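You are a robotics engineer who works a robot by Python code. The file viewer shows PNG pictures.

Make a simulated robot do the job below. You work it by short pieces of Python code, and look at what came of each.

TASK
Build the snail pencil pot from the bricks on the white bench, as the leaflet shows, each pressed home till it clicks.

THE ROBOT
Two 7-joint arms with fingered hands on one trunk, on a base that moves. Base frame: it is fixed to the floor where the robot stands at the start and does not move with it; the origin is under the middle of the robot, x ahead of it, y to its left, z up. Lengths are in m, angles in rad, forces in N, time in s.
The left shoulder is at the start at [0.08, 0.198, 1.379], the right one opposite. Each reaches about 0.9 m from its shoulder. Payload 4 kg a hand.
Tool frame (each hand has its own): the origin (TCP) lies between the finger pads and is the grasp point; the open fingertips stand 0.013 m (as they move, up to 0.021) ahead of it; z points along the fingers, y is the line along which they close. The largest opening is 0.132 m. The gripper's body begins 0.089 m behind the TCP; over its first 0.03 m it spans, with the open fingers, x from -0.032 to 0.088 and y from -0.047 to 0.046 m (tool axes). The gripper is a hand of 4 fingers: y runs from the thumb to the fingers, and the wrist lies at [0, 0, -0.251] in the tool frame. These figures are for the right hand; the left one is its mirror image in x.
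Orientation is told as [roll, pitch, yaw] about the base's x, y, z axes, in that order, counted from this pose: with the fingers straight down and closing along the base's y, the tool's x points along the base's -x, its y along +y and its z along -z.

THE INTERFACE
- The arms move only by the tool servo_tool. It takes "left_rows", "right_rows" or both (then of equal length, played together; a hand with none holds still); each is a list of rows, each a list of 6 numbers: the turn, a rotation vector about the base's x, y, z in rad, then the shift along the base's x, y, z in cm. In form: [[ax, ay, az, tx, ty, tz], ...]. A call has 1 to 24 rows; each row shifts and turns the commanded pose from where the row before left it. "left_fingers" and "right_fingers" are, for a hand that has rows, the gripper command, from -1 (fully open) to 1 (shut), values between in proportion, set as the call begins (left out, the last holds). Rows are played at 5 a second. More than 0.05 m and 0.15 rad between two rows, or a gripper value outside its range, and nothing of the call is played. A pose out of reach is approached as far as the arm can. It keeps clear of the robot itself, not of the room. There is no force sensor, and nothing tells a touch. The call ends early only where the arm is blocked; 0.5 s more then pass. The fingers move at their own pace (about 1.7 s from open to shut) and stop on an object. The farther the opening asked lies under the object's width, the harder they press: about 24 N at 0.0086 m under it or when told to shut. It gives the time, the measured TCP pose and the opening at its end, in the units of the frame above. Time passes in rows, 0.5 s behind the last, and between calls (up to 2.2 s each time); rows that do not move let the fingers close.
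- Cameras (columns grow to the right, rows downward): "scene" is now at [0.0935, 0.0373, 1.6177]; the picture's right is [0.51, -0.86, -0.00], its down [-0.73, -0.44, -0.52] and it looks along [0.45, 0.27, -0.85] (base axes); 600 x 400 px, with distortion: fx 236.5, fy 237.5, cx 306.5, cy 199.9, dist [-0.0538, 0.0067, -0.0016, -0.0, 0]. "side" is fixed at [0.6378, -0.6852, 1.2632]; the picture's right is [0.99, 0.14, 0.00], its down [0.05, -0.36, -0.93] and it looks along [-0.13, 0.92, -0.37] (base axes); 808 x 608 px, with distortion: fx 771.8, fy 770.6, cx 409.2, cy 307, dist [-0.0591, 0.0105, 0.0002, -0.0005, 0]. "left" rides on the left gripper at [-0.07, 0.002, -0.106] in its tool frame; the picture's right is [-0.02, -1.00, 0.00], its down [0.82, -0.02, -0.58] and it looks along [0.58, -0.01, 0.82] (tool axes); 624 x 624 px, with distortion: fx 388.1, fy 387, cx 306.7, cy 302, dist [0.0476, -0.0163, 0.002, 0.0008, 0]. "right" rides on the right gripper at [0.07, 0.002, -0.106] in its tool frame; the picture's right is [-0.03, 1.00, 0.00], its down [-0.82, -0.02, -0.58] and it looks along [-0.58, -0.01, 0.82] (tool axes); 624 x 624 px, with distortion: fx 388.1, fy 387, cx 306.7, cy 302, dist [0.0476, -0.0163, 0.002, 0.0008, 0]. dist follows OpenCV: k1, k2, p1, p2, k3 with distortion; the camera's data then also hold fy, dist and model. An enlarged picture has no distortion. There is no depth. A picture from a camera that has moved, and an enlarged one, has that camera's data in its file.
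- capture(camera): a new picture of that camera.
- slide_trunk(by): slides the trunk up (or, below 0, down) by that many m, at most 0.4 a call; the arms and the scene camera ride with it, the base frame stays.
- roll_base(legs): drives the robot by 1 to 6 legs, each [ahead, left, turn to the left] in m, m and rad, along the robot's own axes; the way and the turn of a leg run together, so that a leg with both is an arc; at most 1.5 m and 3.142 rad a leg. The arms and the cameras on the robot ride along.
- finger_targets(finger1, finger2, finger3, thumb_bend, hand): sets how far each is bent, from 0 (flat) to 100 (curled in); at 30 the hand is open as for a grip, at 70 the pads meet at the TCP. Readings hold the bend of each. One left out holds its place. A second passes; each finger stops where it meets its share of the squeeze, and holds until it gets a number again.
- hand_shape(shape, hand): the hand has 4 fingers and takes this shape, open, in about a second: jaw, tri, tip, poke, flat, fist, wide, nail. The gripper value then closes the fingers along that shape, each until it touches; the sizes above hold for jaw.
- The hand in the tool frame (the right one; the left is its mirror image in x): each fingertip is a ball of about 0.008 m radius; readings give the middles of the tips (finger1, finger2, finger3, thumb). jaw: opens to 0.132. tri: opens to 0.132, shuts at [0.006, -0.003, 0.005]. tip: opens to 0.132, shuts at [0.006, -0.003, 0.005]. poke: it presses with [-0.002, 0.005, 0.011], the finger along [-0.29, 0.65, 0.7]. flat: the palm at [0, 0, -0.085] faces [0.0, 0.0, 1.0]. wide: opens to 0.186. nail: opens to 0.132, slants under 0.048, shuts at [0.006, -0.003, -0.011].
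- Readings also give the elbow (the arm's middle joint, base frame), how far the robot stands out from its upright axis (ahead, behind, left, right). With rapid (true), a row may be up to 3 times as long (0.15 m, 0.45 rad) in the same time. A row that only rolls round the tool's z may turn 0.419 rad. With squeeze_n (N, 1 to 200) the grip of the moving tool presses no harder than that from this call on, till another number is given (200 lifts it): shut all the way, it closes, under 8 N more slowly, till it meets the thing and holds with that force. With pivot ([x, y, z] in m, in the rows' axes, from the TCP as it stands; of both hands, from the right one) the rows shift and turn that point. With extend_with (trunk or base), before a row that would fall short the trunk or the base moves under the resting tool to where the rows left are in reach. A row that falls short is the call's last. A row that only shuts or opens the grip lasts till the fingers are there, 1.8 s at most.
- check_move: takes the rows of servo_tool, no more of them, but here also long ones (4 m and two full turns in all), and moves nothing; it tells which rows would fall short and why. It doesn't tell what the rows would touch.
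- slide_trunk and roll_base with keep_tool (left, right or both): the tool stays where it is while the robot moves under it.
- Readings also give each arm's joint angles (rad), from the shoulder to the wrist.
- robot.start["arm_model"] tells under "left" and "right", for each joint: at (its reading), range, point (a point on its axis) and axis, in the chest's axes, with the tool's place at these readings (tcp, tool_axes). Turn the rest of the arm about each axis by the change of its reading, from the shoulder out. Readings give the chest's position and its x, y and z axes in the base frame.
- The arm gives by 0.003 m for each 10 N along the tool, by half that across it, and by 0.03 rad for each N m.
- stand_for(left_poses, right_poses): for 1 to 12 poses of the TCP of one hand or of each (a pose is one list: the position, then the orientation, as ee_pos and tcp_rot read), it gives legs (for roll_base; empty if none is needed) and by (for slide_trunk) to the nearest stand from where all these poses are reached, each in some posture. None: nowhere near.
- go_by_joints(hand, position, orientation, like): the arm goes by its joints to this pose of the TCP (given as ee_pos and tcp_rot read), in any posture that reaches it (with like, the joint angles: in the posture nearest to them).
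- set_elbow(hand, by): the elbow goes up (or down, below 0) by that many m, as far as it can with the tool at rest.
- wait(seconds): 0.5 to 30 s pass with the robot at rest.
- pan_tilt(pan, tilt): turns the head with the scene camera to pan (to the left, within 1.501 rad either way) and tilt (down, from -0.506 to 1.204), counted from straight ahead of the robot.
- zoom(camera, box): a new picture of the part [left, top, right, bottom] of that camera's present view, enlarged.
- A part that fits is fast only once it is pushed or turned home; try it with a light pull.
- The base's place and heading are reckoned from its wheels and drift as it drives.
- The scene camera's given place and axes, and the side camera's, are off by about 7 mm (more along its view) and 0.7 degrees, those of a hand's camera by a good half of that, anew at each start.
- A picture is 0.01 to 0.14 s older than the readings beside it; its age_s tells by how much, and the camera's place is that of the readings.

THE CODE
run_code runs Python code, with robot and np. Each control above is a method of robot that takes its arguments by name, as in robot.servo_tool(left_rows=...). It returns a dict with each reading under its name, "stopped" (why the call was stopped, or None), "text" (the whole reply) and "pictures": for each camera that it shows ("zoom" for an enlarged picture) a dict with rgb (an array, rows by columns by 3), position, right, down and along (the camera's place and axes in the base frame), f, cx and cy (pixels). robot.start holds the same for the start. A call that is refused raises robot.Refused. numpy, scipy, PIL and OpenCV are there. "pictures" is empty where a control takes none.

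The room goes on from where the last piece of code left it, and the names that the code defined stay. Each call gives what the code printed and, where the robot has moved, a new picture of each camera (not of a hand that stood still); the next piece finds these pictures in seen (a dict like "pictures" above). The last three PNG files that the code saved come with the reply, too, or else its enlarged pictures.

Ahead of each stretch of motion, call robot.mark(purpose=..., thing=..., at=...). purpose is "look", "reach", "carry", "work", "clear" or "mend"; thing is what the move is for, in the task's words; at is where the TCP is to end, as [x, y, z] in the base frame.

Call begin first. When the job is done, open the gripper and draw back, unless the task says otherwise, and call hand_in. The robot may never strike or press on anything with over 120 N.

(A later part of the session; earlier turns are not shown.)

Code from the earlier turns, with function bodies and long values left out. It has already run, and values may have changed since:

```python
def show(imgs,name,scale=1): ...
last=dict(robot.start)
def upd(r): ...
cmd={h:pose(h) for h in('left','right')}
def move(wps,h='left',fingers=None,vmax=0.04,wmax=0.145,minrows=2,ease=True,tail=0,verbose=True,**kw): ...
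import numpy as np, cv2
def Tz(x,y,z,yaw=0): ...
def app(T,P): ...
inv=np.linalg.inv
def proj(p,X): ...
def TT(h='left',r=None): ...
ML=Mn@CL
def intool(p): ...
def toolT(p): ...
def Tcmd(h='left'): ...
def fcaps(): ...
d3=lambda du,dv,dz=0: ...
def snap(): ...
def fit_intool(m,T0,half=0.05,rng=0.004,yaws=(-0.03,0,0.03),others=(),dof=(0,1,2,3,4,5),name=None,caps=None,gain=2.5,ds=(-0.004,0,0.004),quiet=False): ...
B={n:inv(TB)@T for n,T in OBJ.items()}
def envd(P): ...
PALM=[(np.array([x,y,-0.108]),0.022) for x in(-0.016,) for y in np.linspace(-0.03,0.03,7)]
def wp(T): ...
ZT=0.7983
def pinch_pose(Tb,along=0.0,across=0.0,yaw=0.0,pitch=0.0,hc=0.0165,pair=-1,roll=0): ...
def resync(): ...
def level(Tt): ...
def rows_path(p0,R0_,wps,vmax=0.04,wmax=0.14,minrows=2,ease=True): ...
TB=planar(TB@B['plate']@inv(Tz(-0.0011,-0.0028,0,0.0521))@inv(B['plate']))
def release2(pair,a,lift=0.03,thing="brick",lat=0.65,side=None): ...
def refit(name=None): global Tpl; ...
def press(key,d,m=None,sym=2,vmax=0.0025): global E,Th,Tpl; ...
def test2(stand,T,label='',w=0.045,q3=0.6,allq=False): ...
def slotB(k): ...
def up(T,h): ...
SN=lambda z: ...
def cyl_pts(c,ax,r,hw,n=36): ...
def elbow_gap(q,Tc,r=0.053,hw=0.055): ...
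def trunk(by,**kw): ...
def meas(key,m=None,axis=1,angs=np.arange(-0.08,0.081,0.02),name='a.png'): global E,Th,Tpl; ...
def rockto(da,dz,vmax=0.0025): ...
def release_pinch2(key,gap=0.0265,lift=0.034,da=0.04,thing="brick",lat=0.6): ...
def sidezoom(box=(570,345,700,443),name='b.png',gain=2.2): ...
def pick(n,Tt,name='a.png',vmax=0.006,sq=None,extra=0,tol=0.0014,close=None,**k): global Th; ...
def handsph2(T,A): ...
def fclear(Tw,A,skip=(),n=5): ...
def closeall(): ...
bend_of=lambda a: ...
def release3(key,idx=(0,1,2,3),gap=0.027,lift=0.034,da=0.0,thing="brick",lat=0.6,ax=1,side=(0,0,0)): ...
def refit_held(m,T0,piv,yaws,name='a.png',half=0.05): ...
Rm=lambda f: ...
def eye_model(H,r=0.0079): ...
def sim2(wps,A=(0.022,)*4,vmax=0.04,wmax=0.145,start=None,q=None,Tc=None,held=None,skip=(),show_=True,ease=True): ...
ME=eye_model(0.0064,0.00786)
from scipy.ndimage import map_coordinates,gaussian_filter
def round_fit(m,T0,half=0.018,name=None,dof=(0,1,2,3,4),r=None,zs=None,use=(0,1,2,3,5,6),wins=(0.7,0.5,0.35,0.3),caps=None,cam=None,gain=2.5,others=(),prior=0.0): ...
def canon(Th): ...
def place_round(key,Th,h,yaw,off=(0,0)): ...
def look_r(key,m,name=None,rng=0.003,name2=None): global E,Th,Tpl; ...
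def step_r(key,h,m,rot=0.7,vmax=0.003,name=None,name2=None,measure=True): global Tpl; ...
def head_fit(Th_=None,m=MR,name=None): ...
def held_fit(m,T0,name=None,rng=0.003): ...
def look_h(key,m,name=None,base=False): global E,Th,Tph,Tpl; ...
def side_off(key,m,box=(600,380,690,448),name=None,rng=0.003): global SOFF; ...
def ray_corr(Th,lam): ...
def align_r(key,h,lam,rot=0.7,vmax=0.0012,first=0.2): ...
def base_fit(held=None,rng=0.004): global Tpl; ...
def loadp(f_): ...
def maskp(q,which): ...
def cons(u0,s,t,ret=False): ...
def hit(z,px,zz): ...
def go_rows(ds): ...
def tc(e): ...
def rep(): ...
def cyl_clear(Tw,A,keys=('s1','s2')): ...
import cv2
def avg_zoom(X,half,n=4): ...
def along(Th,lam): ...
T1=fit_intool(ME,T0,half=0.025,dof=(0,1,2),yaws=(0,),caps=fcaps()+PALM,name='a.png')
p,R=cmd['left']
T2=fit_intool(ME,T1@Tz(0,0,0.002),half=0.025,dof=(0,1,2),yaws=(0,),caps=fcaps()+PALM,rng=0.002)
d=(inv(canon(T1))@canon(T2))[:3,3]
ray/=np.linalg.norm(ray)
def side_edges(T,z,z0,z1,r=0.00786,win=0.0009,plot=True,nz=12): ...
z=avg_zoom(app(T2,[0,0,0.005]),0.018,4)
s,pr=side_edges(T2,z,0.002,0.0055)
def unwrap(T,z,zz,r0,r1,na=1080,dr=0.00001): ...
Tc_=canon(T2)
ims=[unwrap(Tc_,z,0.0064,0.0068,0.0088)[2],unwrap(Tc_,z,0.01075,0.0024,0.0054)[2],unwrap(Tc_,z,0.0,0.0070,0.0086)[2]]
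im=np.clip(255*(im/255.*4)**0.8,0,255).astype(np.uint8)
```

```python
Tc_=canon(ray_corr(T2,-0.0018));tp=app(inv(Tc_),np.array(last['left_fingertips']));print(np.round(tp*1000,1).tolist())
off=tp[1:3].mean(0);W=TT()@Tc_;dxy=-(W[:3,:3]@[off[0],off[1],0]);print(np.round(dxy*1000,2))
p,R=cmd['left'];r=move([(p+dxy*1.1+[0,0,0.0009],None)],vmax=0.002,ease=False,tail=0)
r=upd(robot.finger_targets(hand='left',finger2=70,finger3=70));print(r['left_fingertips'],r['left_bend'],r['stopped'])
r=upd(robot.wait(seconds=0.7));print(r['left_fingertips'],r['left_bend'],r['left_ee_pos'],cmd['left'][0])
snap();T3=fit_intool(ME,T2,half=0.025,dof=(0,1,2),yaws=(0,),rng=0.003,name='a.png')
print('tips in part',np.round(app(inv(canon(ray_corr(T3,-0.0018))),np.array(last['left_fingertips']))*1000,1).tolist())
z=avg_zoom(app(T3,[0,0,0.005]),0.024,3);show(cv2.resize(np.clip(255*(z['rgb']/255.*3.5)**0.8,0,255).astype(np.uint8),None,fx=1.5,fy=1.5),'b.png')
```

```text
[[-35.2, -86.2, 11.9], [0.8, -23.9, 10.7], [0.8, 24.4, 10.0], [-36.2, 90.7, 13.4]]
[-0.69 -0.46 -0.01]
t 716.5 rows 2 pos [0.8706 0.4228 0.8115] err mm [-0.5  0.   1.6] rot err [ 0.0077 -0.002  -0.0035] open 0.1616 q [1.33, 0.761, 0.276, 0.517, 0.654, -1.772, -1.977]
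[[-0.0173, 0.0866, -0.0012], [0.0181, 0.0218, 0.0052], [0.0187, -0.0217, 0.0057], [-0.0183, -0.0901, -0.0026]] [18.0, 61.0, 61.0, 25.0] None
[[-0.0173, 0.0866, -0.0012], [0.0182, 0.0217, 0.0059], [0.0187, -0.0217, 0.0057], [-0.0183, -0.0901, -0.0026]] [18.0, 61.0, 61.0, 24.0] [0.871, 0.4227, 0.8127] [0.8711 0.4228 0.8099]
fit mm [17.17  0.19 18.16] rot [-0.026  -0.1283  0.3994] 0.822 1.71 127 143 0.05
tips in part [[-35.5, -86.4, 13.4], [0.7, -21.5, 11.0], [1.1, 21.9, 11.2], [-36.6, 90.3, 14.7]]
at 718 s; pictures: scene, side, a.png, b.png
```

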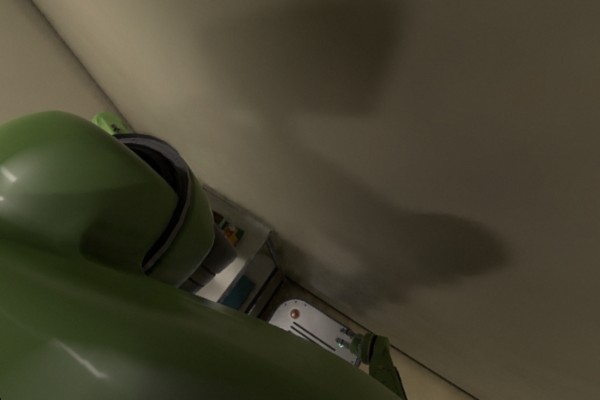

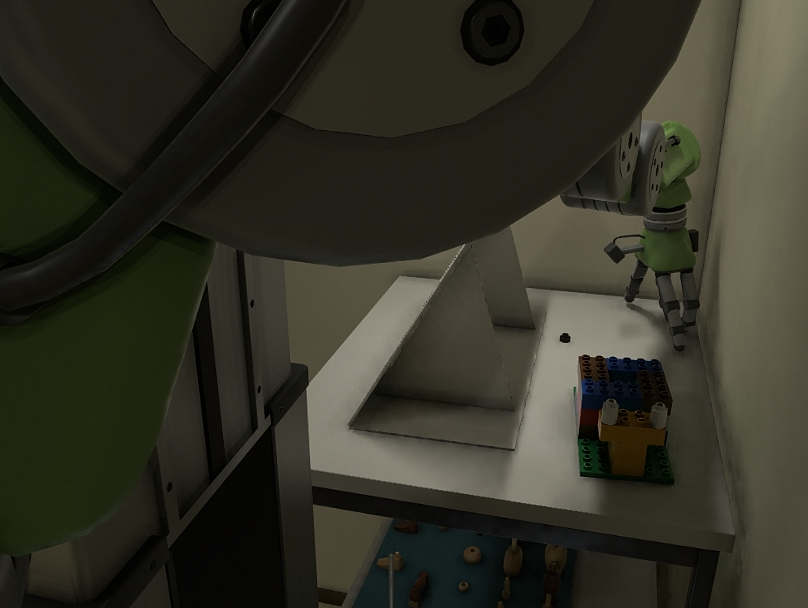

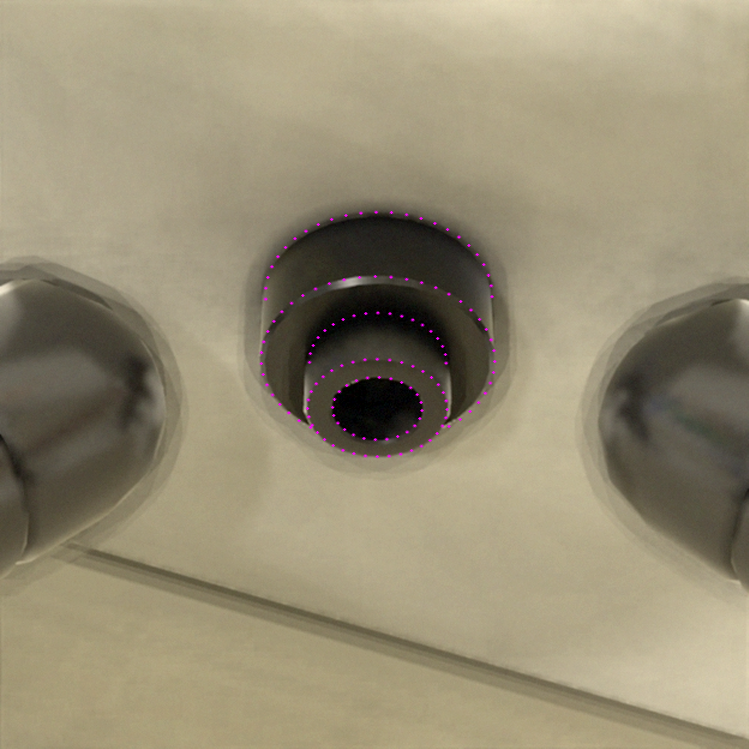

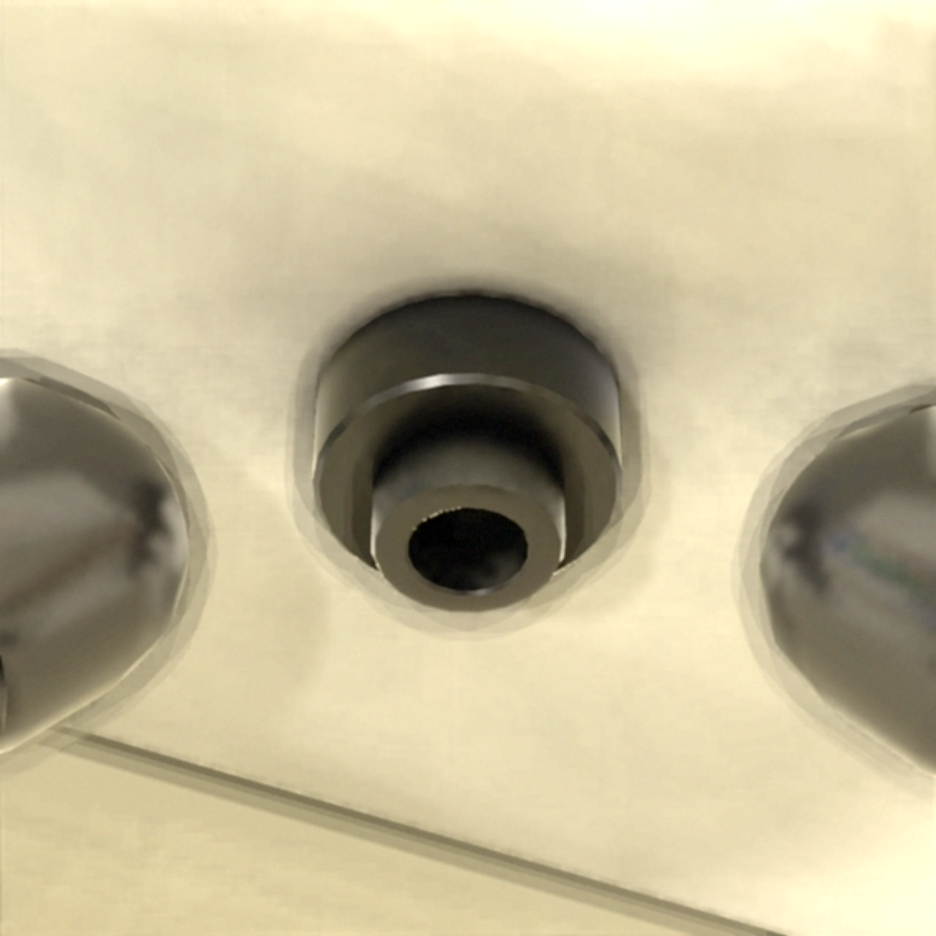

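```python
robot.mark(purpose='reach',thing='black round plate (eye)',at=[float(x) for x in cmd['left'][0]+[0,0,0.0037]])
r=upd(robot.finger_targets(hand='left',finger2=61,finger3=61));print(r['left_fingertips'],r['left_bend'],r['stopped'])
p,R=cmd['left'];r=move([(p+[0,0,0.0036],None)],vmax=0.002,ease=False,tail=3);print(r['left_fingertips'])
snap();T3=fit_intool(ME,T3@Tz(0,0,-0.0015),half=0.025,dof=(0,1,2),yaws=(0,),rng=0.003)
z=avg_zoom(app(T3,[0,0,0.005]),0.018,4)
s,pr=side_edges(T3,z,0.002,0.0055)
for p_ in pr:print([(round(float(a),2),int(round(b))) for a,b in zip(s[33:63:2],p_.mean(1)[33:63:2])])
print('tips in part',np.round(app(inv(canon(ray_corr(T3,-0.0018))),np.array(last['left_fingertips']))*1000,1).tolist(), 'eye z',(TT()@ray_corr(T3,-0.0018))[2,3],(toolT(seen['left'])@ray_corr(T3,-0.0018))[2,3])
```

```text
[[-0.0173, 0.0866, -0.0012], [0.0178, 0.0231, 0.0057], [0.0179, -0.0254, 0.0044], [-0.0183, -0.0901, -0.0026]] [18.0, 61.0, 60.0, 23.0] None
t 720.8 rows 5 pos [0.8718 0.4221 0.8136] err mm [ 0.7 -0.7  0.1] rot err [ 0.0047  0.0054 -0.0017] open 0.163 q [1.33, 0.757, 0.286, 0.518, 0.658, -1.785, -1.969]
[[-0.0173, 0.0866, -0.0012], [0.0184, 0.0252, 0.0057], [0.0174, -0.0235, 0.0051], [-0.0183, -0.0901, -0.0026]]
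fit mm [17.59 -0.55 17.61] rot [-0.026  -0.1283  0.3994] 0.819 1.96 125 143 0.053
[(-0.24, 36), (-0.2, 38), (-0.16, 41), (-0.12, 44), (-0.08, 45), (-0.04, 43), (0.0, 36), (0.04, 30), (0.08, 30), (0.12, 31), (0.16, 32), (0.2, 33), (0.24, 33), (0.28, 33), (0.32, 33)]
[(-0.24, 36), (-0.2, 37), (-0.16, 38), (-0.12, 40), (-0.08, 43), (-0.04, 48), (0.0, 53), (0.04, 55), (0.08, 53), (0.12, 49), (0.16, 45), (0.2, 44), (0.24, 45), (0.28, 45), (0.32, 46)]
tips in part [[-35.8, -87.1, 12.8], [0.5, -25.7, 10.6], [-0.6, 23.0, 11.1], [-37.0, 89.6, 14.1]] eye z 0.799658773416658 0.7981126064609223
at 721 s; pictures: scene, side, 2051_zoom.png, 2052_zoom.png, 2053_zoom.png
```

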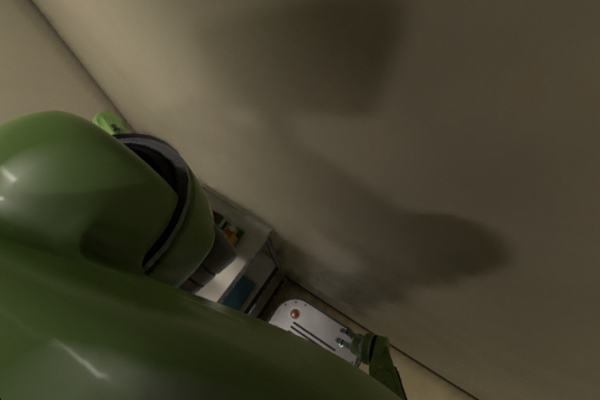

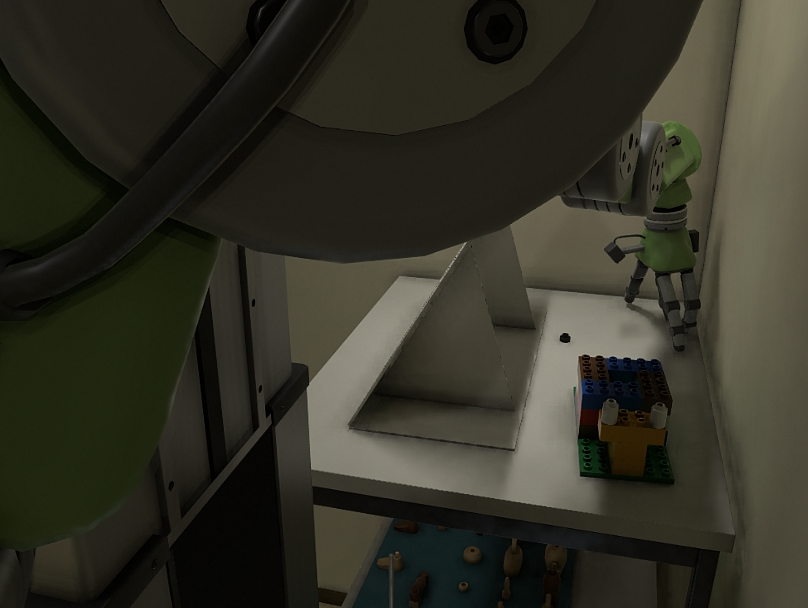

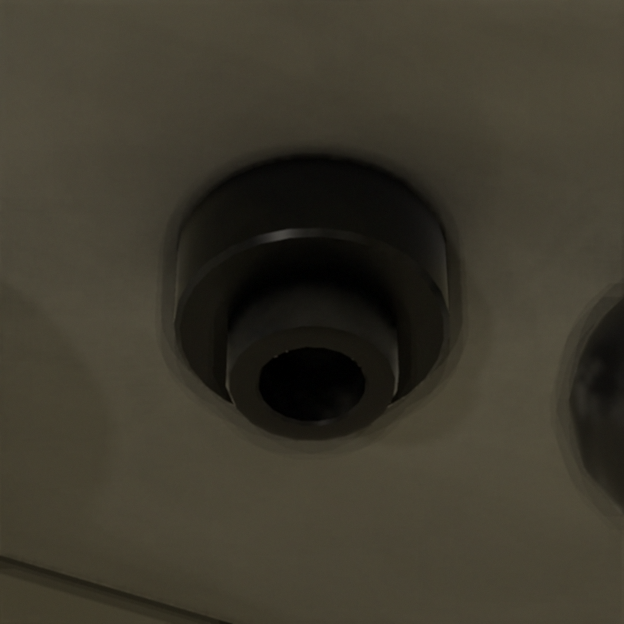

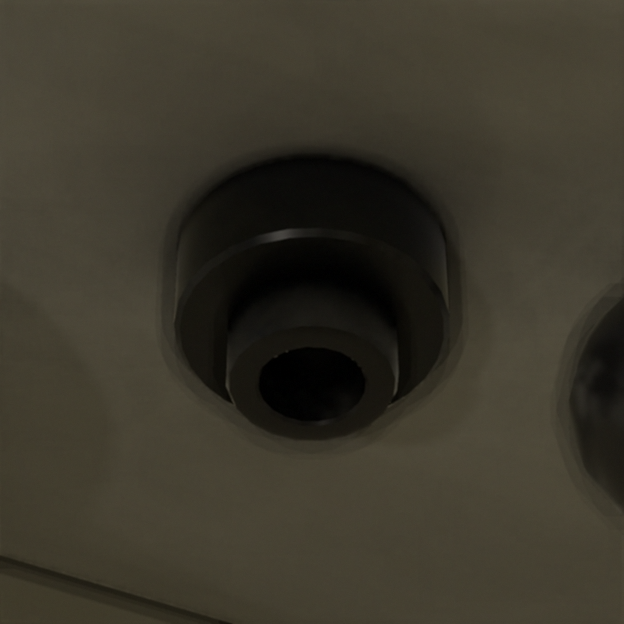

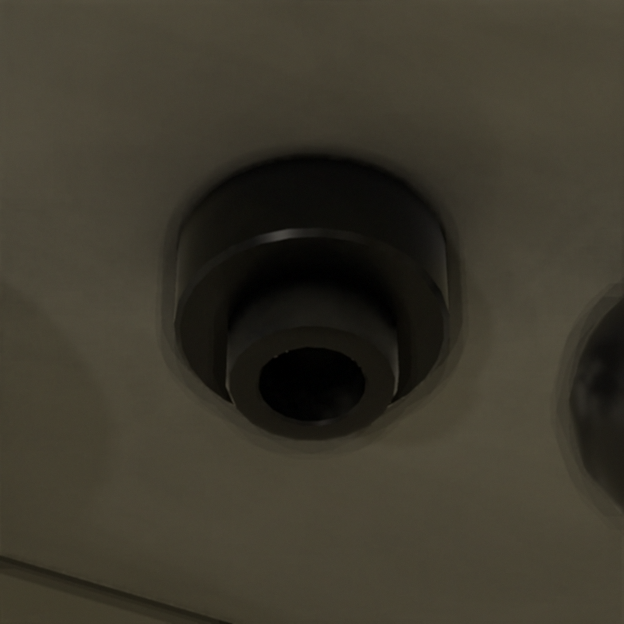

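```python
dy=Tcmd()[:3,:3]@[0,T3[1,3],0]
p,R=cmd['left'];r=move([(p+dy+[0,0,0.0020],None)],vmax=0.002,ease=False,tail=3);print(r['left_fingertips'])
snap();T4_=fit_intool(ME,T3@Tz(0,0,-0.002),half=0.025,dof=(0,1,2),yaws=(0,),rng=0.003)
z=avg_zoom(app(T4_,[0,0,0.005]),0.018,4);Zfree=z;Tfree=T4_.copy()
s,pr=side_edges(T4_,z,0.002,0.0055)
for p_ in pr:print([(round(float(a),2),int(round(b))) for a,b in zip(s[33:63:2],p_.mean(1)[33:63:2])])
tp=app(inv(canon(ray_corr(T4_,-0.0016))),np.array(last['left_fingertips']));print('tips in part',np.round(tp*1000,1).tolist(),'eye z',(TT()@ray_corr(T4_,-0.0016))[2,3],(toolT(seen['left'])@ray_corr(T4_,-0.0016))[2,3])
if 0.0121<tp[1:3,2].mean()<0.0138 and abs(tp[1:3,0].mean())<0.001:
    r=upd(robot.finger_targets(hand='left',finger2=70,finger3=70));print(r['left_fingertips'],r['left_bend'],r['stopped'])
    r=upd(robot.wait(seconds=0.7));print(r['left_fingertips'],r['left_bend'],r['left_ee_pos'],cmd['left'][0])
    snap();T5=fit_intool(ME,T4_,half=0.025,dof=(0,1,2,3,4),yaws=(0,),rng=0.003,name='a.png')
    print('tips in part',np.round(app(inv(canon(ray_corr(T5,-0.0016))),np.array(last['left_fingertips']))*1000,1).tolist())
z=avg_zoom(app(T4_,[0,0,0.005]),0.024,3);show(cv2.resize(np.clip(255*(z['rgb']/255.*3.5)**0.8,0,255).astype(np.uint8),None,fx=1.5,fy=1.5),'b.png')
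```

```text
t 721.9 rows 5 pos [0.8702 0.4222 0.8142] err mm [-0.7 -1.1 -1.3] rot err [ 0.0047  0.0054 -0.0017] open 0.163 q [1.332, 0.752, 0.291, 0.52, 0.66, -1.792, -1.967]
[[-0.0173, 0.0866, -0.0012], [0.0176, 0.0225, 0.0054], [0.0174, -0.0235, 0.0051], [-0.0183, -0.0901, -0.0026]]
fit mm [18.19  0.07 19.43] rot [-0.026  -0.1283  0.3994] 0.831 1.8 126 143 0.051
[(-0.24, 36), (-0.2, 39), (-0.16, 42), (-0.12, 44), (-0.08, 45), (-0.04, 41), (0.0, 34), (0.04, 30), (0.08, 29), (0.12, 31), (0.16, 32), (0.2, 32), (0.24, 33), (0.28, 33), (0.32, 33)]
[(-0.24, 35), (-0.2, 37), (-0.16, 38), (-0.12, 40), (-0.08, 43), (-0.04, 48), (0.0, 53), (0.04, 54), (0.08, 51), (0.12, 46), (0.16, 43), (0.2, 42), (0.24, 43), (0.28, 43), (0.32, 44)]
tips in part [[-36.8, -86.5, 14.7], [-1.3, -22.4, 12.7], [-1.6, 23.6, 12.9], [-37.9, 90.2, 15.9]] eye z 0.7983834570507491 0.7978209370905803
at 722 s; pictures: scene, side, b.png
```

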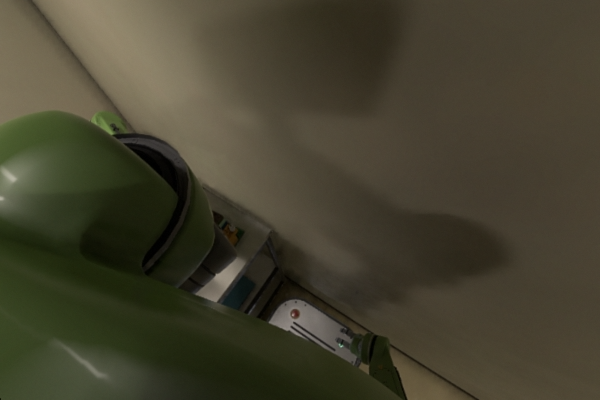

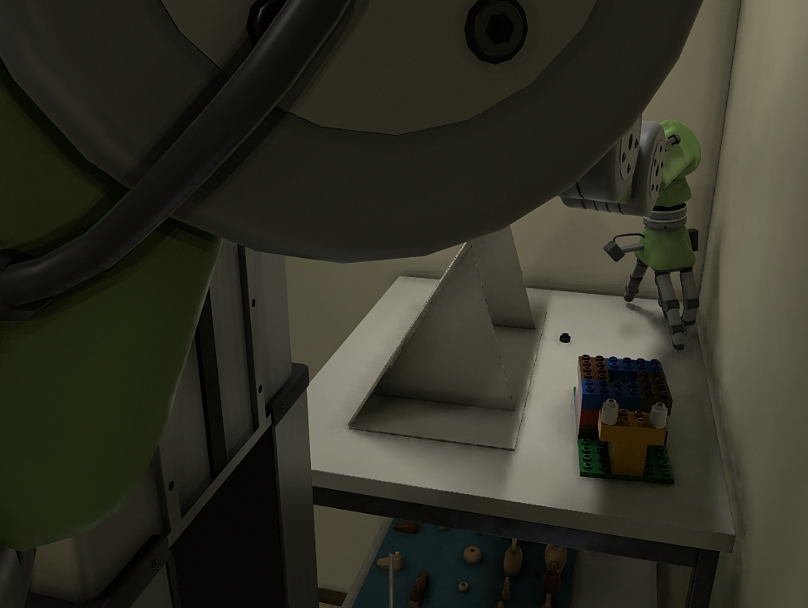

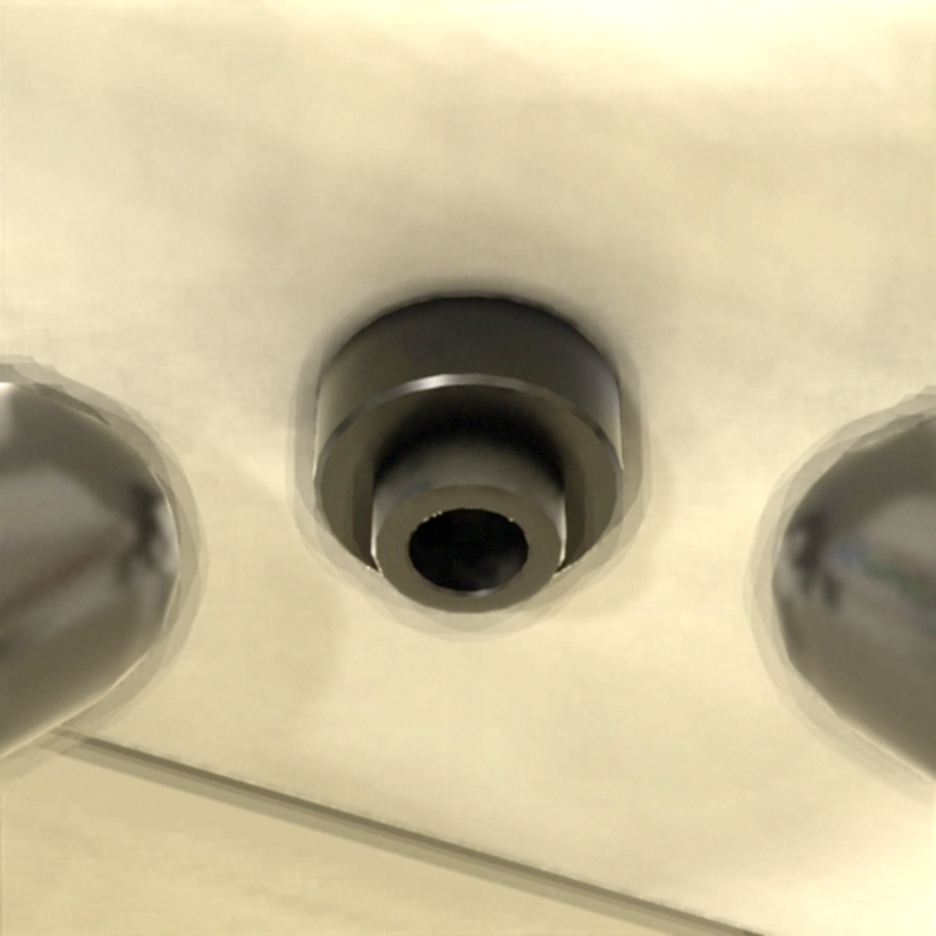

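```python
W=Tcmd()@canon(Tfree);dx=W[:3,0]*0.0011;dx[2]=0;print(dx,(inv(TB)[:3,:3]@dx))
p,R=cmd['left'];r=move([(p+dx,None)],vmax=0.002,ease=False,tail=2)
snap();T4_=fit_intool(ME,Tfree,half=0.025,dof=(0,1,2),yaws=(0,),rng=0.003)
z=avg_zoom(app(T4_,[0,0,0.005]),0.018,4);Zfree=z;Tfree=T4_.copy()
s,pr=side_edges(T4_,z,0.002,0.0055)
for p_ in pr:print([(round(float(a),2),int(round(b))) for a,b in zip(s[33:63:2],p_.mean(1)[33:63:2])])
tp=app(inv(canon(ray_corr(T4_,-0.0014))),np.array([[0.018,0.012,0.005],[0.018,-0.012,0.005]]));print('nominal tips in part',np.round(tp*1000,1).tolist())
if 0.0121<tp[:,2].mean()<0.0138 and abs(tp[:,0].mean())<0.0008:
    r=upd(robot.finger_targets(hand='left',finger2=70,finger3=70));print(r['left_fingertips'],r['left_bend'],r['stopped'])
    r=upd(robot.wait(seconds=0.7));print(r['left_fingertips'],r['left_bend'],r['left_ee_pos'],cmd['left'][0])
    snap();T5=fit_intool(ME,T4_,half=0.025,dof=(0,1,2,3,4),yaws=(0,),rng=0.003,name='a.png')
    print('tips in part',np.round(app(inv(canon(ray_corr(T5,-0.0014))),np.array(last['left_fingertips']))*1000,1).tolist())
z=avg_zoom(app(T4_,[0,0,0.005]),0.024,3);show(cv2.resize(np.clip(255*(z['rgb']/255.*3.5)**0.8,0,255).astype(np.uint8),None,fx=1.5,fy=1.5),'b.png')
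```

```text
[0.0011 0.0003 0.    ] [0.001  0.0004 0.    ]
t 723.0 rows 4 pos [0.8726 0.4226 0.8144] err mm [ 0.6 -1.  -1.1] rot err [ 0.0047  0.0054 -0.0017] open 0.163 q [1.328, 0.759, 0.288, 0.517, 0.658, -1.787, -1.965]
fit mm [15.97 -0.95 18.96] rot [-0.026  -0.1283  0.3994] 0.838 2.26 125 143 0.056
[(-0.24, 37), (-0.2, 40), (-0.16, 43), (-0.12, 46), (-0.08, 46), (-0.04, 40), (0.0, 33), (0.04, 29), (0.08, 30), (0.12, 31), (0.16, 32), (0.2, 33), (0.24, 33), (0.28, 33), (0.32, 33)]
[(-0.24, 35), (-0.2, 36), (-0.16, 38), (-0.12, 40), (-0.08, 44), (-0.04, 49), (0.0, 54), (0.04, 56), (0.08, 53), (0.12, 48), (0.16, 44), (0.2, 43), (0.24, 43), (0.28, 43), (0.32, 43)]
nominal tips in part [[1.1, -12.9, 13.1], [1.1, 11.1, 13.1]]
at 723 s; pictures: scene, side, b.png
```

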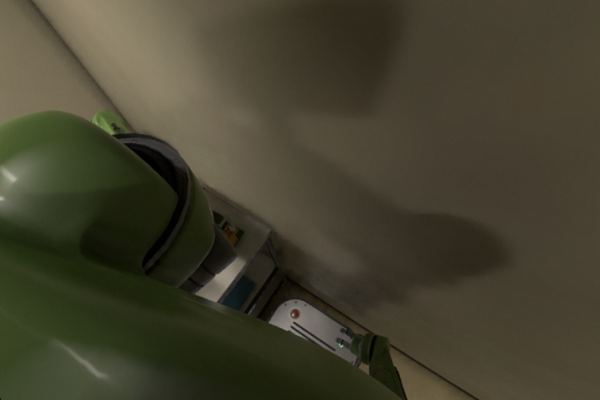

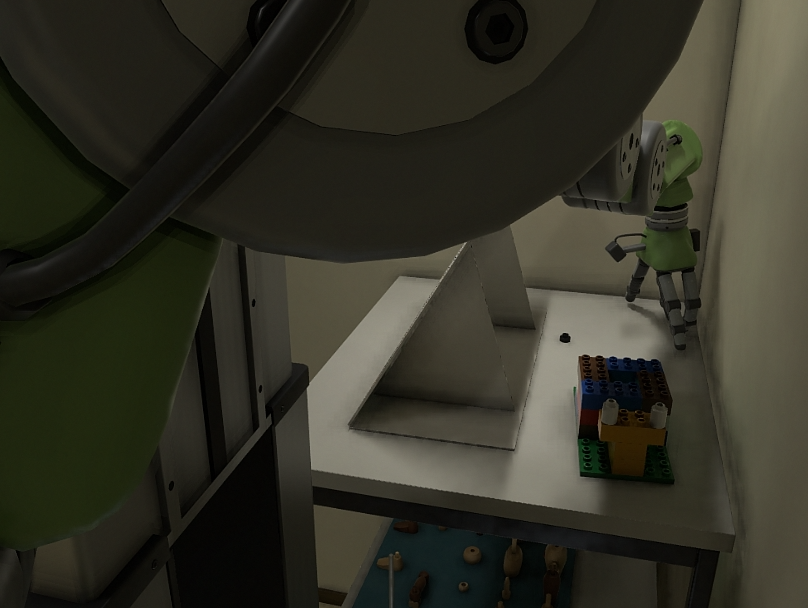

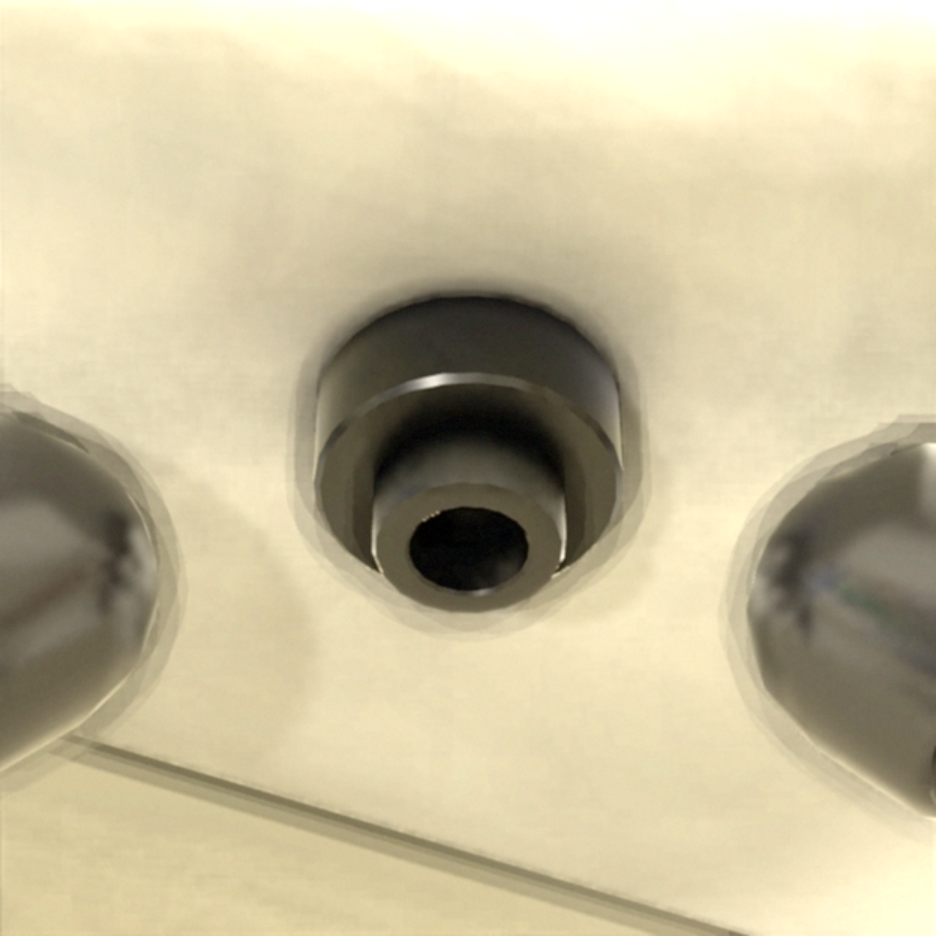

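```python
p,R=cmd['left'];r=move([(p+d3(-0.0006,0.0001),None)],vmax=0.002,ease=False,tail=2)
snap();T4_=fit_intool(ME,Tfree,half=0.025,dof=(0,1,2),yaws=(0,),rng=0.003)
z=avg_zoom(app(T4_,[0,0,0.005]),0.018,4);Zfree=z;Tfree=T4_.copy()
tp=app(inv(canon(ray_corr(T4_,-0.0014))),np.array([[0.018,0.012,0.005],[0.018,-0.012,0.005]]));print('nominal tips in part',np.round(tp*1000,1).tolist())
if 0.0121<tp[:,2].mean()<0.0138 and abs(tp[:,0].mean())<0.0012:
    r=upd(robot.finger_targets(hand='left',finger2=70,finger3=70));print(r['left_fingertips'],r['left_bend'],r['stopped'])
    r=upd(robot.wait(seconds=0.7));print(r['left_fingertips'],r['left_bend'],r['left_ee_pos'],cmd['left'][0])
    snap();T5=fit_intool(ME,T4_,half=0.025,dof=(0,1,2,3,4),yaws=(0,),rng=0.003,name='a.png')
    print('tips in part',np.round(app(inv(canon(ray_corr(T5,-0.0014))),np.array(last['left_fingertips']))*1000,1).tolist())
z=avg_zoom(app(T4_,[0,0,0.005]),0.024,3);show(cv2.resize(np.clip(255*(z['rgb']/255.*3.5)**0.8,0,255).astype(np.uint8),None,fx=1.5,fy=1.5),'b.png')
```

```text
t 723.9 rows 4 pos [0.8717 0.424  0.8152] err mm [ 0.3  0.2 -0.3] rot err [ 0.0047  0.0054 -0.0017] open 0.163 q [1.33, 0.763, 0.284, 0.513, 0.656, -1.785, -1.969]
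fit mm [16.6   0.34 18.98] rot [-0.026  -0.1283  0.3994] 0.834 1.78 128 144 0.05
nominal tips in part [[0.5, -11.6, 13.0], [0.5, 12.4, 13.0]]
[[-0.0173, 0.0866, -0.0012], [0.0181, 0.0083, 0.004], [0.0181, -0.0118, 0.0067], [-0.0183, -0.0922, -0.0029]] [18.0, 70.0, 67.0, 23.0] None
[[-0.0173, 0.0866, -0.0012], [0.0181, 0.0083, 0.004], [0.0181, -0.0118, 0.0067], [-0.0183, -0.0912, -0.0035]] [18.0, 70.0, 67.0, 23.0] [0.8724, 0.4234, 0.8158] [0.8714 0.4238 0.8155]
fit mm [16.58 -1.31 21.44] rot [-0.023  -0.1104  0.3996] 0.821 1.9 66 79 0.074
tips in part [[-35.3, -87.9, 17.6], [0.5, -9.6, 16.4], [0.8, 10.5, 13.8], [-36.5, 89.9, 19.9]]
at 727 s; pictures: scene, side, a.png, b.png
```

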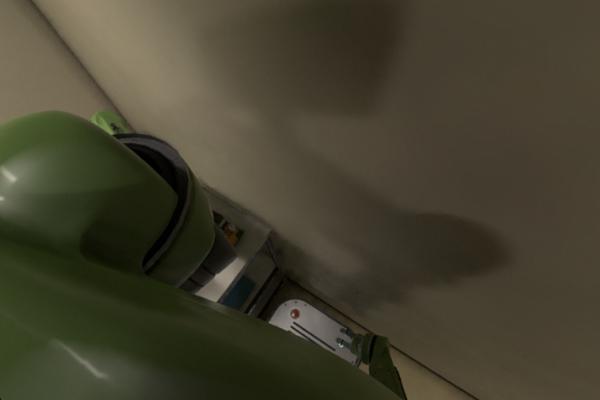

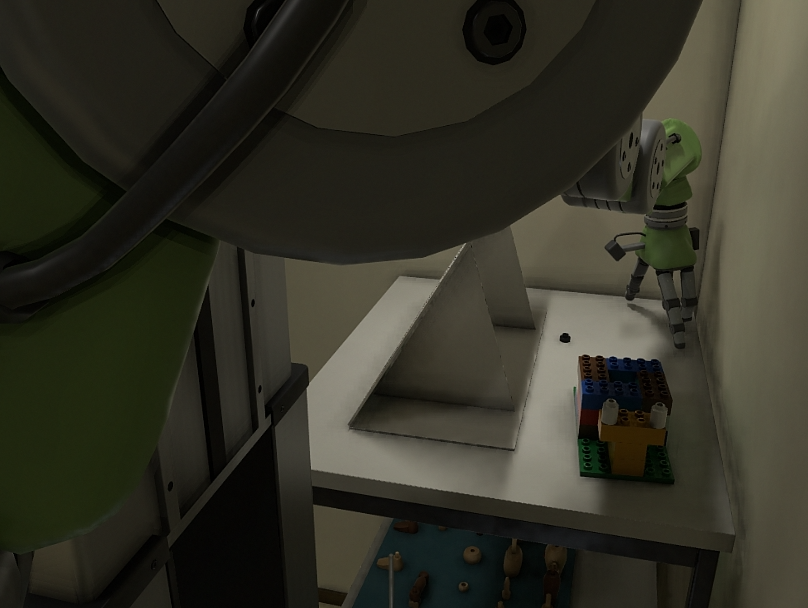

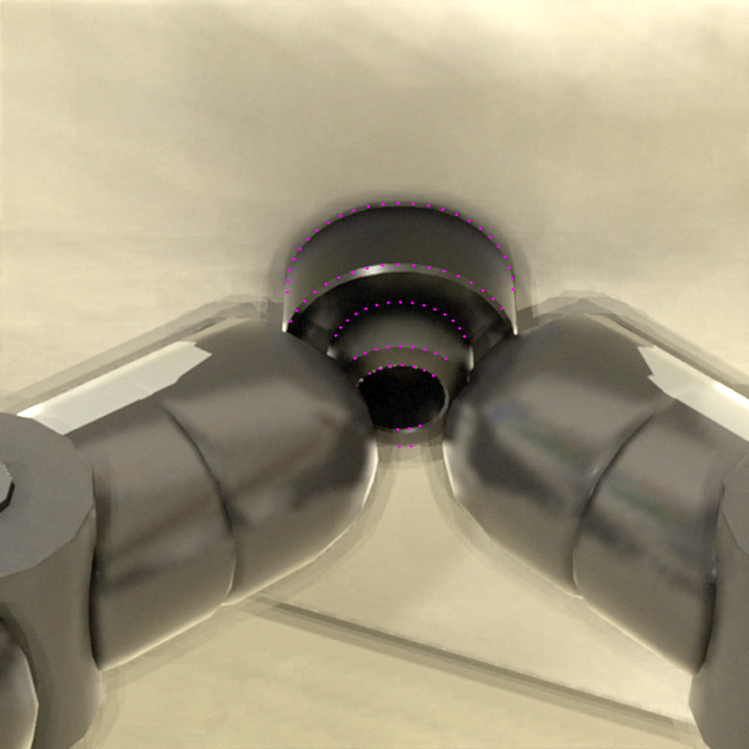

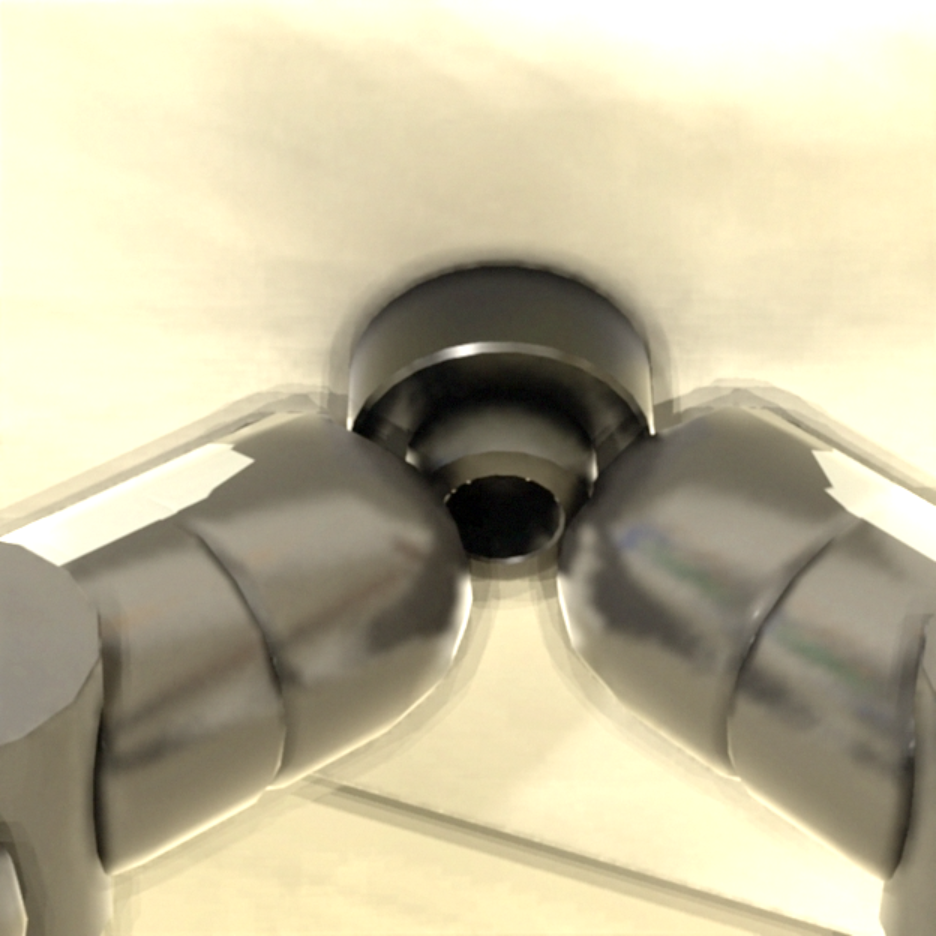

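```python
def eye_look(T0,name='b.png',dof=(0,1,2,3,4),half=0.024):
    snap();T=fit_intool(ME,T0,half=0.025,dof=dof,yaws=(0,),rng=0.003)
    print('tips',last['left_fingertips'][1:3],last['left_bend'],'in part',np.round(app(inv(canon(ray_corr(T,-0.0014))),np.array(last['left_fingertips'][1:3]))*1000,1).tolist())
    z=avg_zoom(app(T0,[0,0,0.005]),half,3);show(cv2.resize(np.clip(255*(z['rgb']/255.*3.5)**0.8,0,255).astype(np.uint8),None,fx=1.5,fy=1.5),name);return T
robot.mark(purpose='carry',thing='black round plate (eye)',at=[float(x) for x in cmd['left'][0]+[0,0,0.0035]])
p,R=cmd['left'];r=move([(p+[0,0,0.0035],None)],vmax=0.0012,ease=False,tail=3)
T6=eye_look(T5)
```

```text
t 727.8 rows 6 pos [0.871  0.423  0.8164] err mm [-0.4 -0.8 -2.6] rot err [ 0.0045  0.0023 -0.0038] open 0.163 q [1.328, 0.75, 0.298, 0.522, 0.663, -1.799, -1.96]
fit mm [6.8  0.4  6.44] rot [-0.0122 -0.089   0.4   ] 0.309 1.76 70 132 0.076
tips [[0.0175, 0.0092, 0.0053], [0.0181, -0.0092, 0.0055]] [18.0, 69.0, 69.0, 23.0] in part [[11.5, -8.8, 1.1], [12.1, 9.6, 0.8]]
at 728 s; pictures: scene, side, b.png
```

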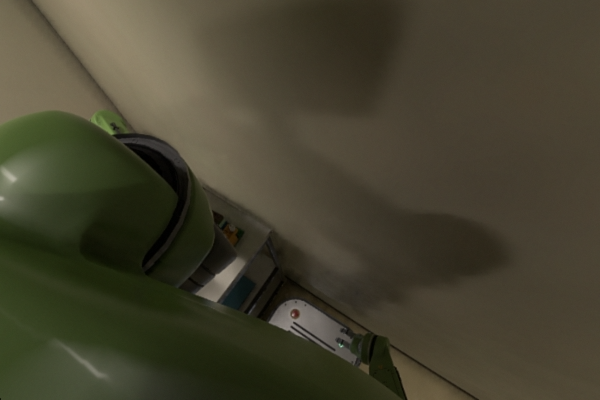

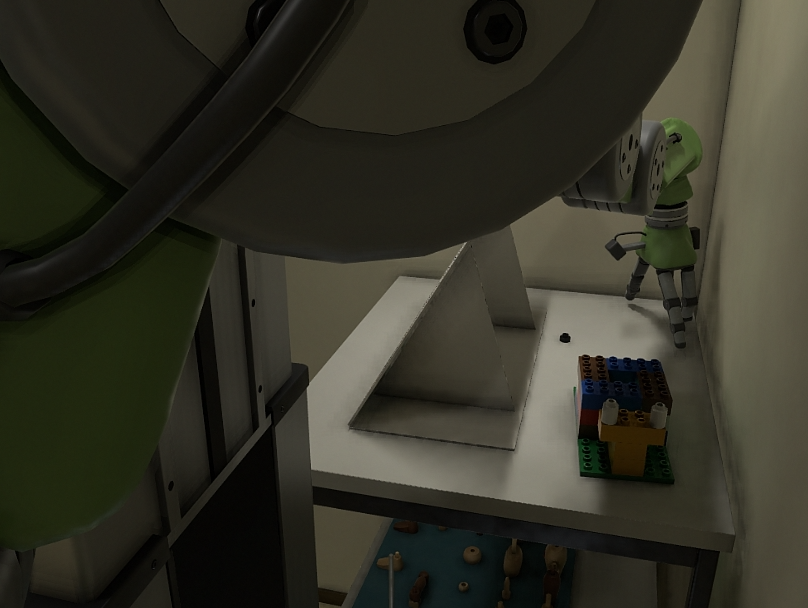

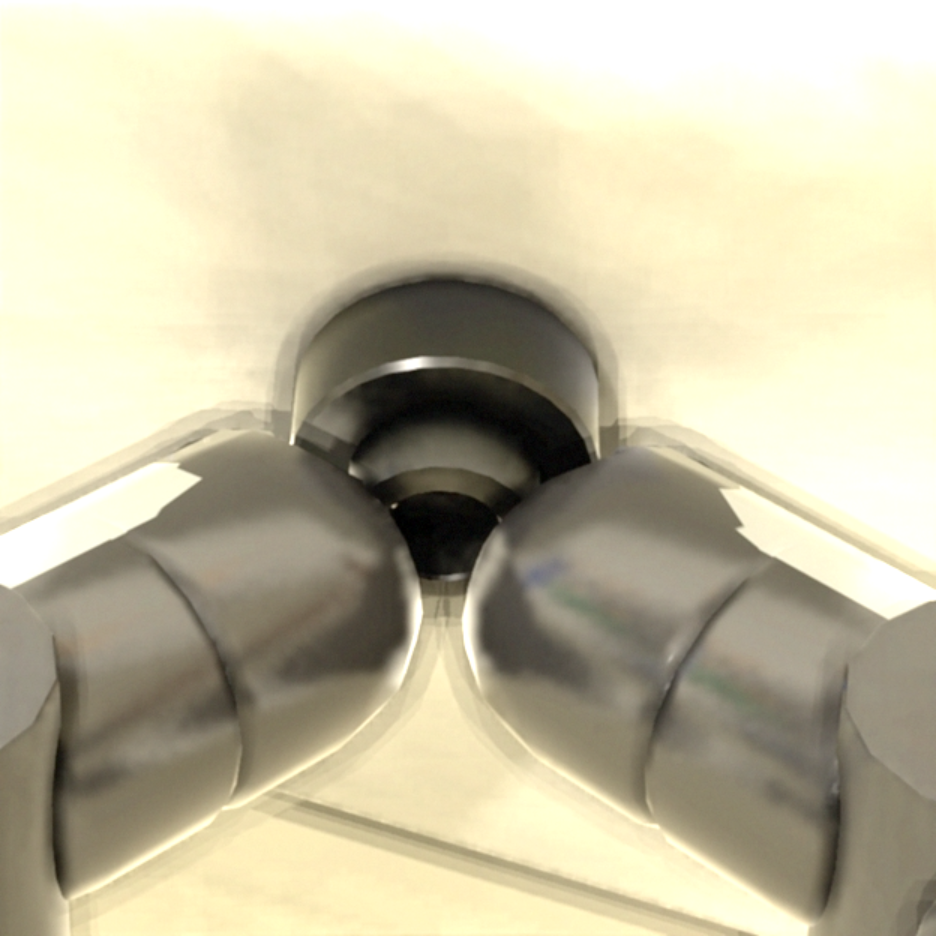

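```python
snap()
T0=T5.copy();T0[:3,:3]=Tfree[:3,:3];T0[1,3]=0.0
T6=fit_intool(ME,T0@Tz(0,0,-0.001),half=0.025,dof=(0,1,2),yaws=(0,),rng=0.002,ds=(0,),name='a.png')
print('tips in part',np.round(app(inv(canon(ray_corr(T6,-0.0014))),np.array(last['left_fingertips']))*1000,1).tolist())
resync();Tb=level(ray_corr(T6,-0.0014));print('eye',app(inv(TB),Tb[:3,3]))
B['black2']=Tz(*app(inv(TB),Tb[:3,3])[:2],ZT)
A4=(0.088,0.0092,0.0092,0.091)
for yaw,pitch in((0.4,0.13),(0.4,0.18),(0.25,0.15),(0.2,0.18)):
    Tg=pinch_pose(Tb,along=0.012*np.cos(yaw),across=0.012*np.sin(yaw),yaw=yaw,pitch=pitch,hc=0.012,pair=1)
    fclear(Tg,A4);test2(SN(1.278),inv(TB)@Tg,f'{yaw} {pitch}',w=0.02,q3=1.0)
    rows,_,_=rows_path(*cmd['left'],[wp(Tg)],0.04,0.145);print(robot.check_move(left_rows=rows)['text'][:300])
# wall and bench edge in the picture
im=np.clip(255*(seen['left']['rgb']/255.*2.5)**0.8,0,255).astype(np.uint8);im=cv2.resize(im,None,fx=1.6,fy=1.6);base=intool(seen['left'])
for u_,c in((0.493,(255,0,255)),(0.508,(0,255,0))):
    for q_ in proj(base,app(inv(TT())@TB,np.array([[u_,v_,ZT] for v_ in np.arange(0.38,0.62,0.01)]))):cv2.circle(im,(int(q_[0]*1.6),int(q_[1]*1.6)),2,c,-1)
show(im,'b.png')
```

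```text
fit mm [ 9.84  0.14 11.67] rot [-0.026  -0.1283  0.3994] 0.387 1.7 67 110 0.097
tips in part [[-27.6, -86.4, 8.2], [7.7, -9.0, 6.3], [8.3, 9.4, 6.1], [-28.9, 91.4, 10.4]]
eye [0.4617 0.4983 0.8073]
hand clearance mm {'black2': 2.5, 'bench': 7.6, 'wall': 13.8, 'lwall': 40.0, 'black1': 114.6}
0.4 0.13     r=0.59 D=0.625 err=0 q [ 1.32  0.83  0.51  0.04  0.57 -1.56 -2.07] arm [29. 86. 72.] hand [ 12.  67. 117.]
every row is in reach
left fingertips at the last pose, as now bent (base frame): [[0.881, 0.335, 0.822], [0.896, 0.42, 0.82], [0.891, 0.437, 0.82], [0.834, 0.507, 0.824]]
hand clearance mm {'black2': 2.5, 'bench': 5.8, 'wall': 16.0, 'lwall': 40.3, 'black1': 107.1}
0.4 0.18     r=0.58 D=0.620 err=0 q [ 1.34  0.76  0.59  0.04  0.6  -1.54 -2.11] arm [41. 91. 67.] hand [ 14.  68. 111.]
every row is in reach
left fingertips at the last pose, as now bent (base frame): [[0.881, 0.335, 0.82], [0.896, 0.42, 0.82], [0.891, 0.437, 0.82], [0.834, 0.507, 0.823]]
hand clearance mm {'black2': 2.0, 'bench': 6.8, 'wall': 19.8, 'lwall': 32.0, 'black1': 113.9}
0.25 0.15    r=0.59 D=0.628 err=0 q [ 1.33  0.87  0.46  0.04  0.6  -1.56 -2.25] arm [36. 82. 73.] hand [ 19.  66. 115.]
every row is in reach
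left fingertips at the last pose, as now bent (base frame): [[0.868, 0.336, 0.821], [0.895, 0.418, 0.82], [0.893, 0.436, 0.82], [0.847, 0.513, 0.824]]
hand clearance mm {'black2': 2.0, 'bench': 5.8, 'wall': 22.8, 'lwall': 29.8, 'leaflet': 110.6}
0.2 0.18     r=0.59 D=0.628 err=0 q [ 1.35  0.86  0.47  0.04  0.63 -1.55 -2.32] arm [44. 81. 71.] hand [ 21.  66. 111.]
every row is in reach
left fingertips at the last pose, as now bent (base frame): [[0.863, 0.337, 0.82], [0.895, 0.417, 0.82], [0.894, 0.435, 0.82], [0.851, 0.515, 0.823]]
at 728 s; pictures: scene, side, a.png, b.png
```

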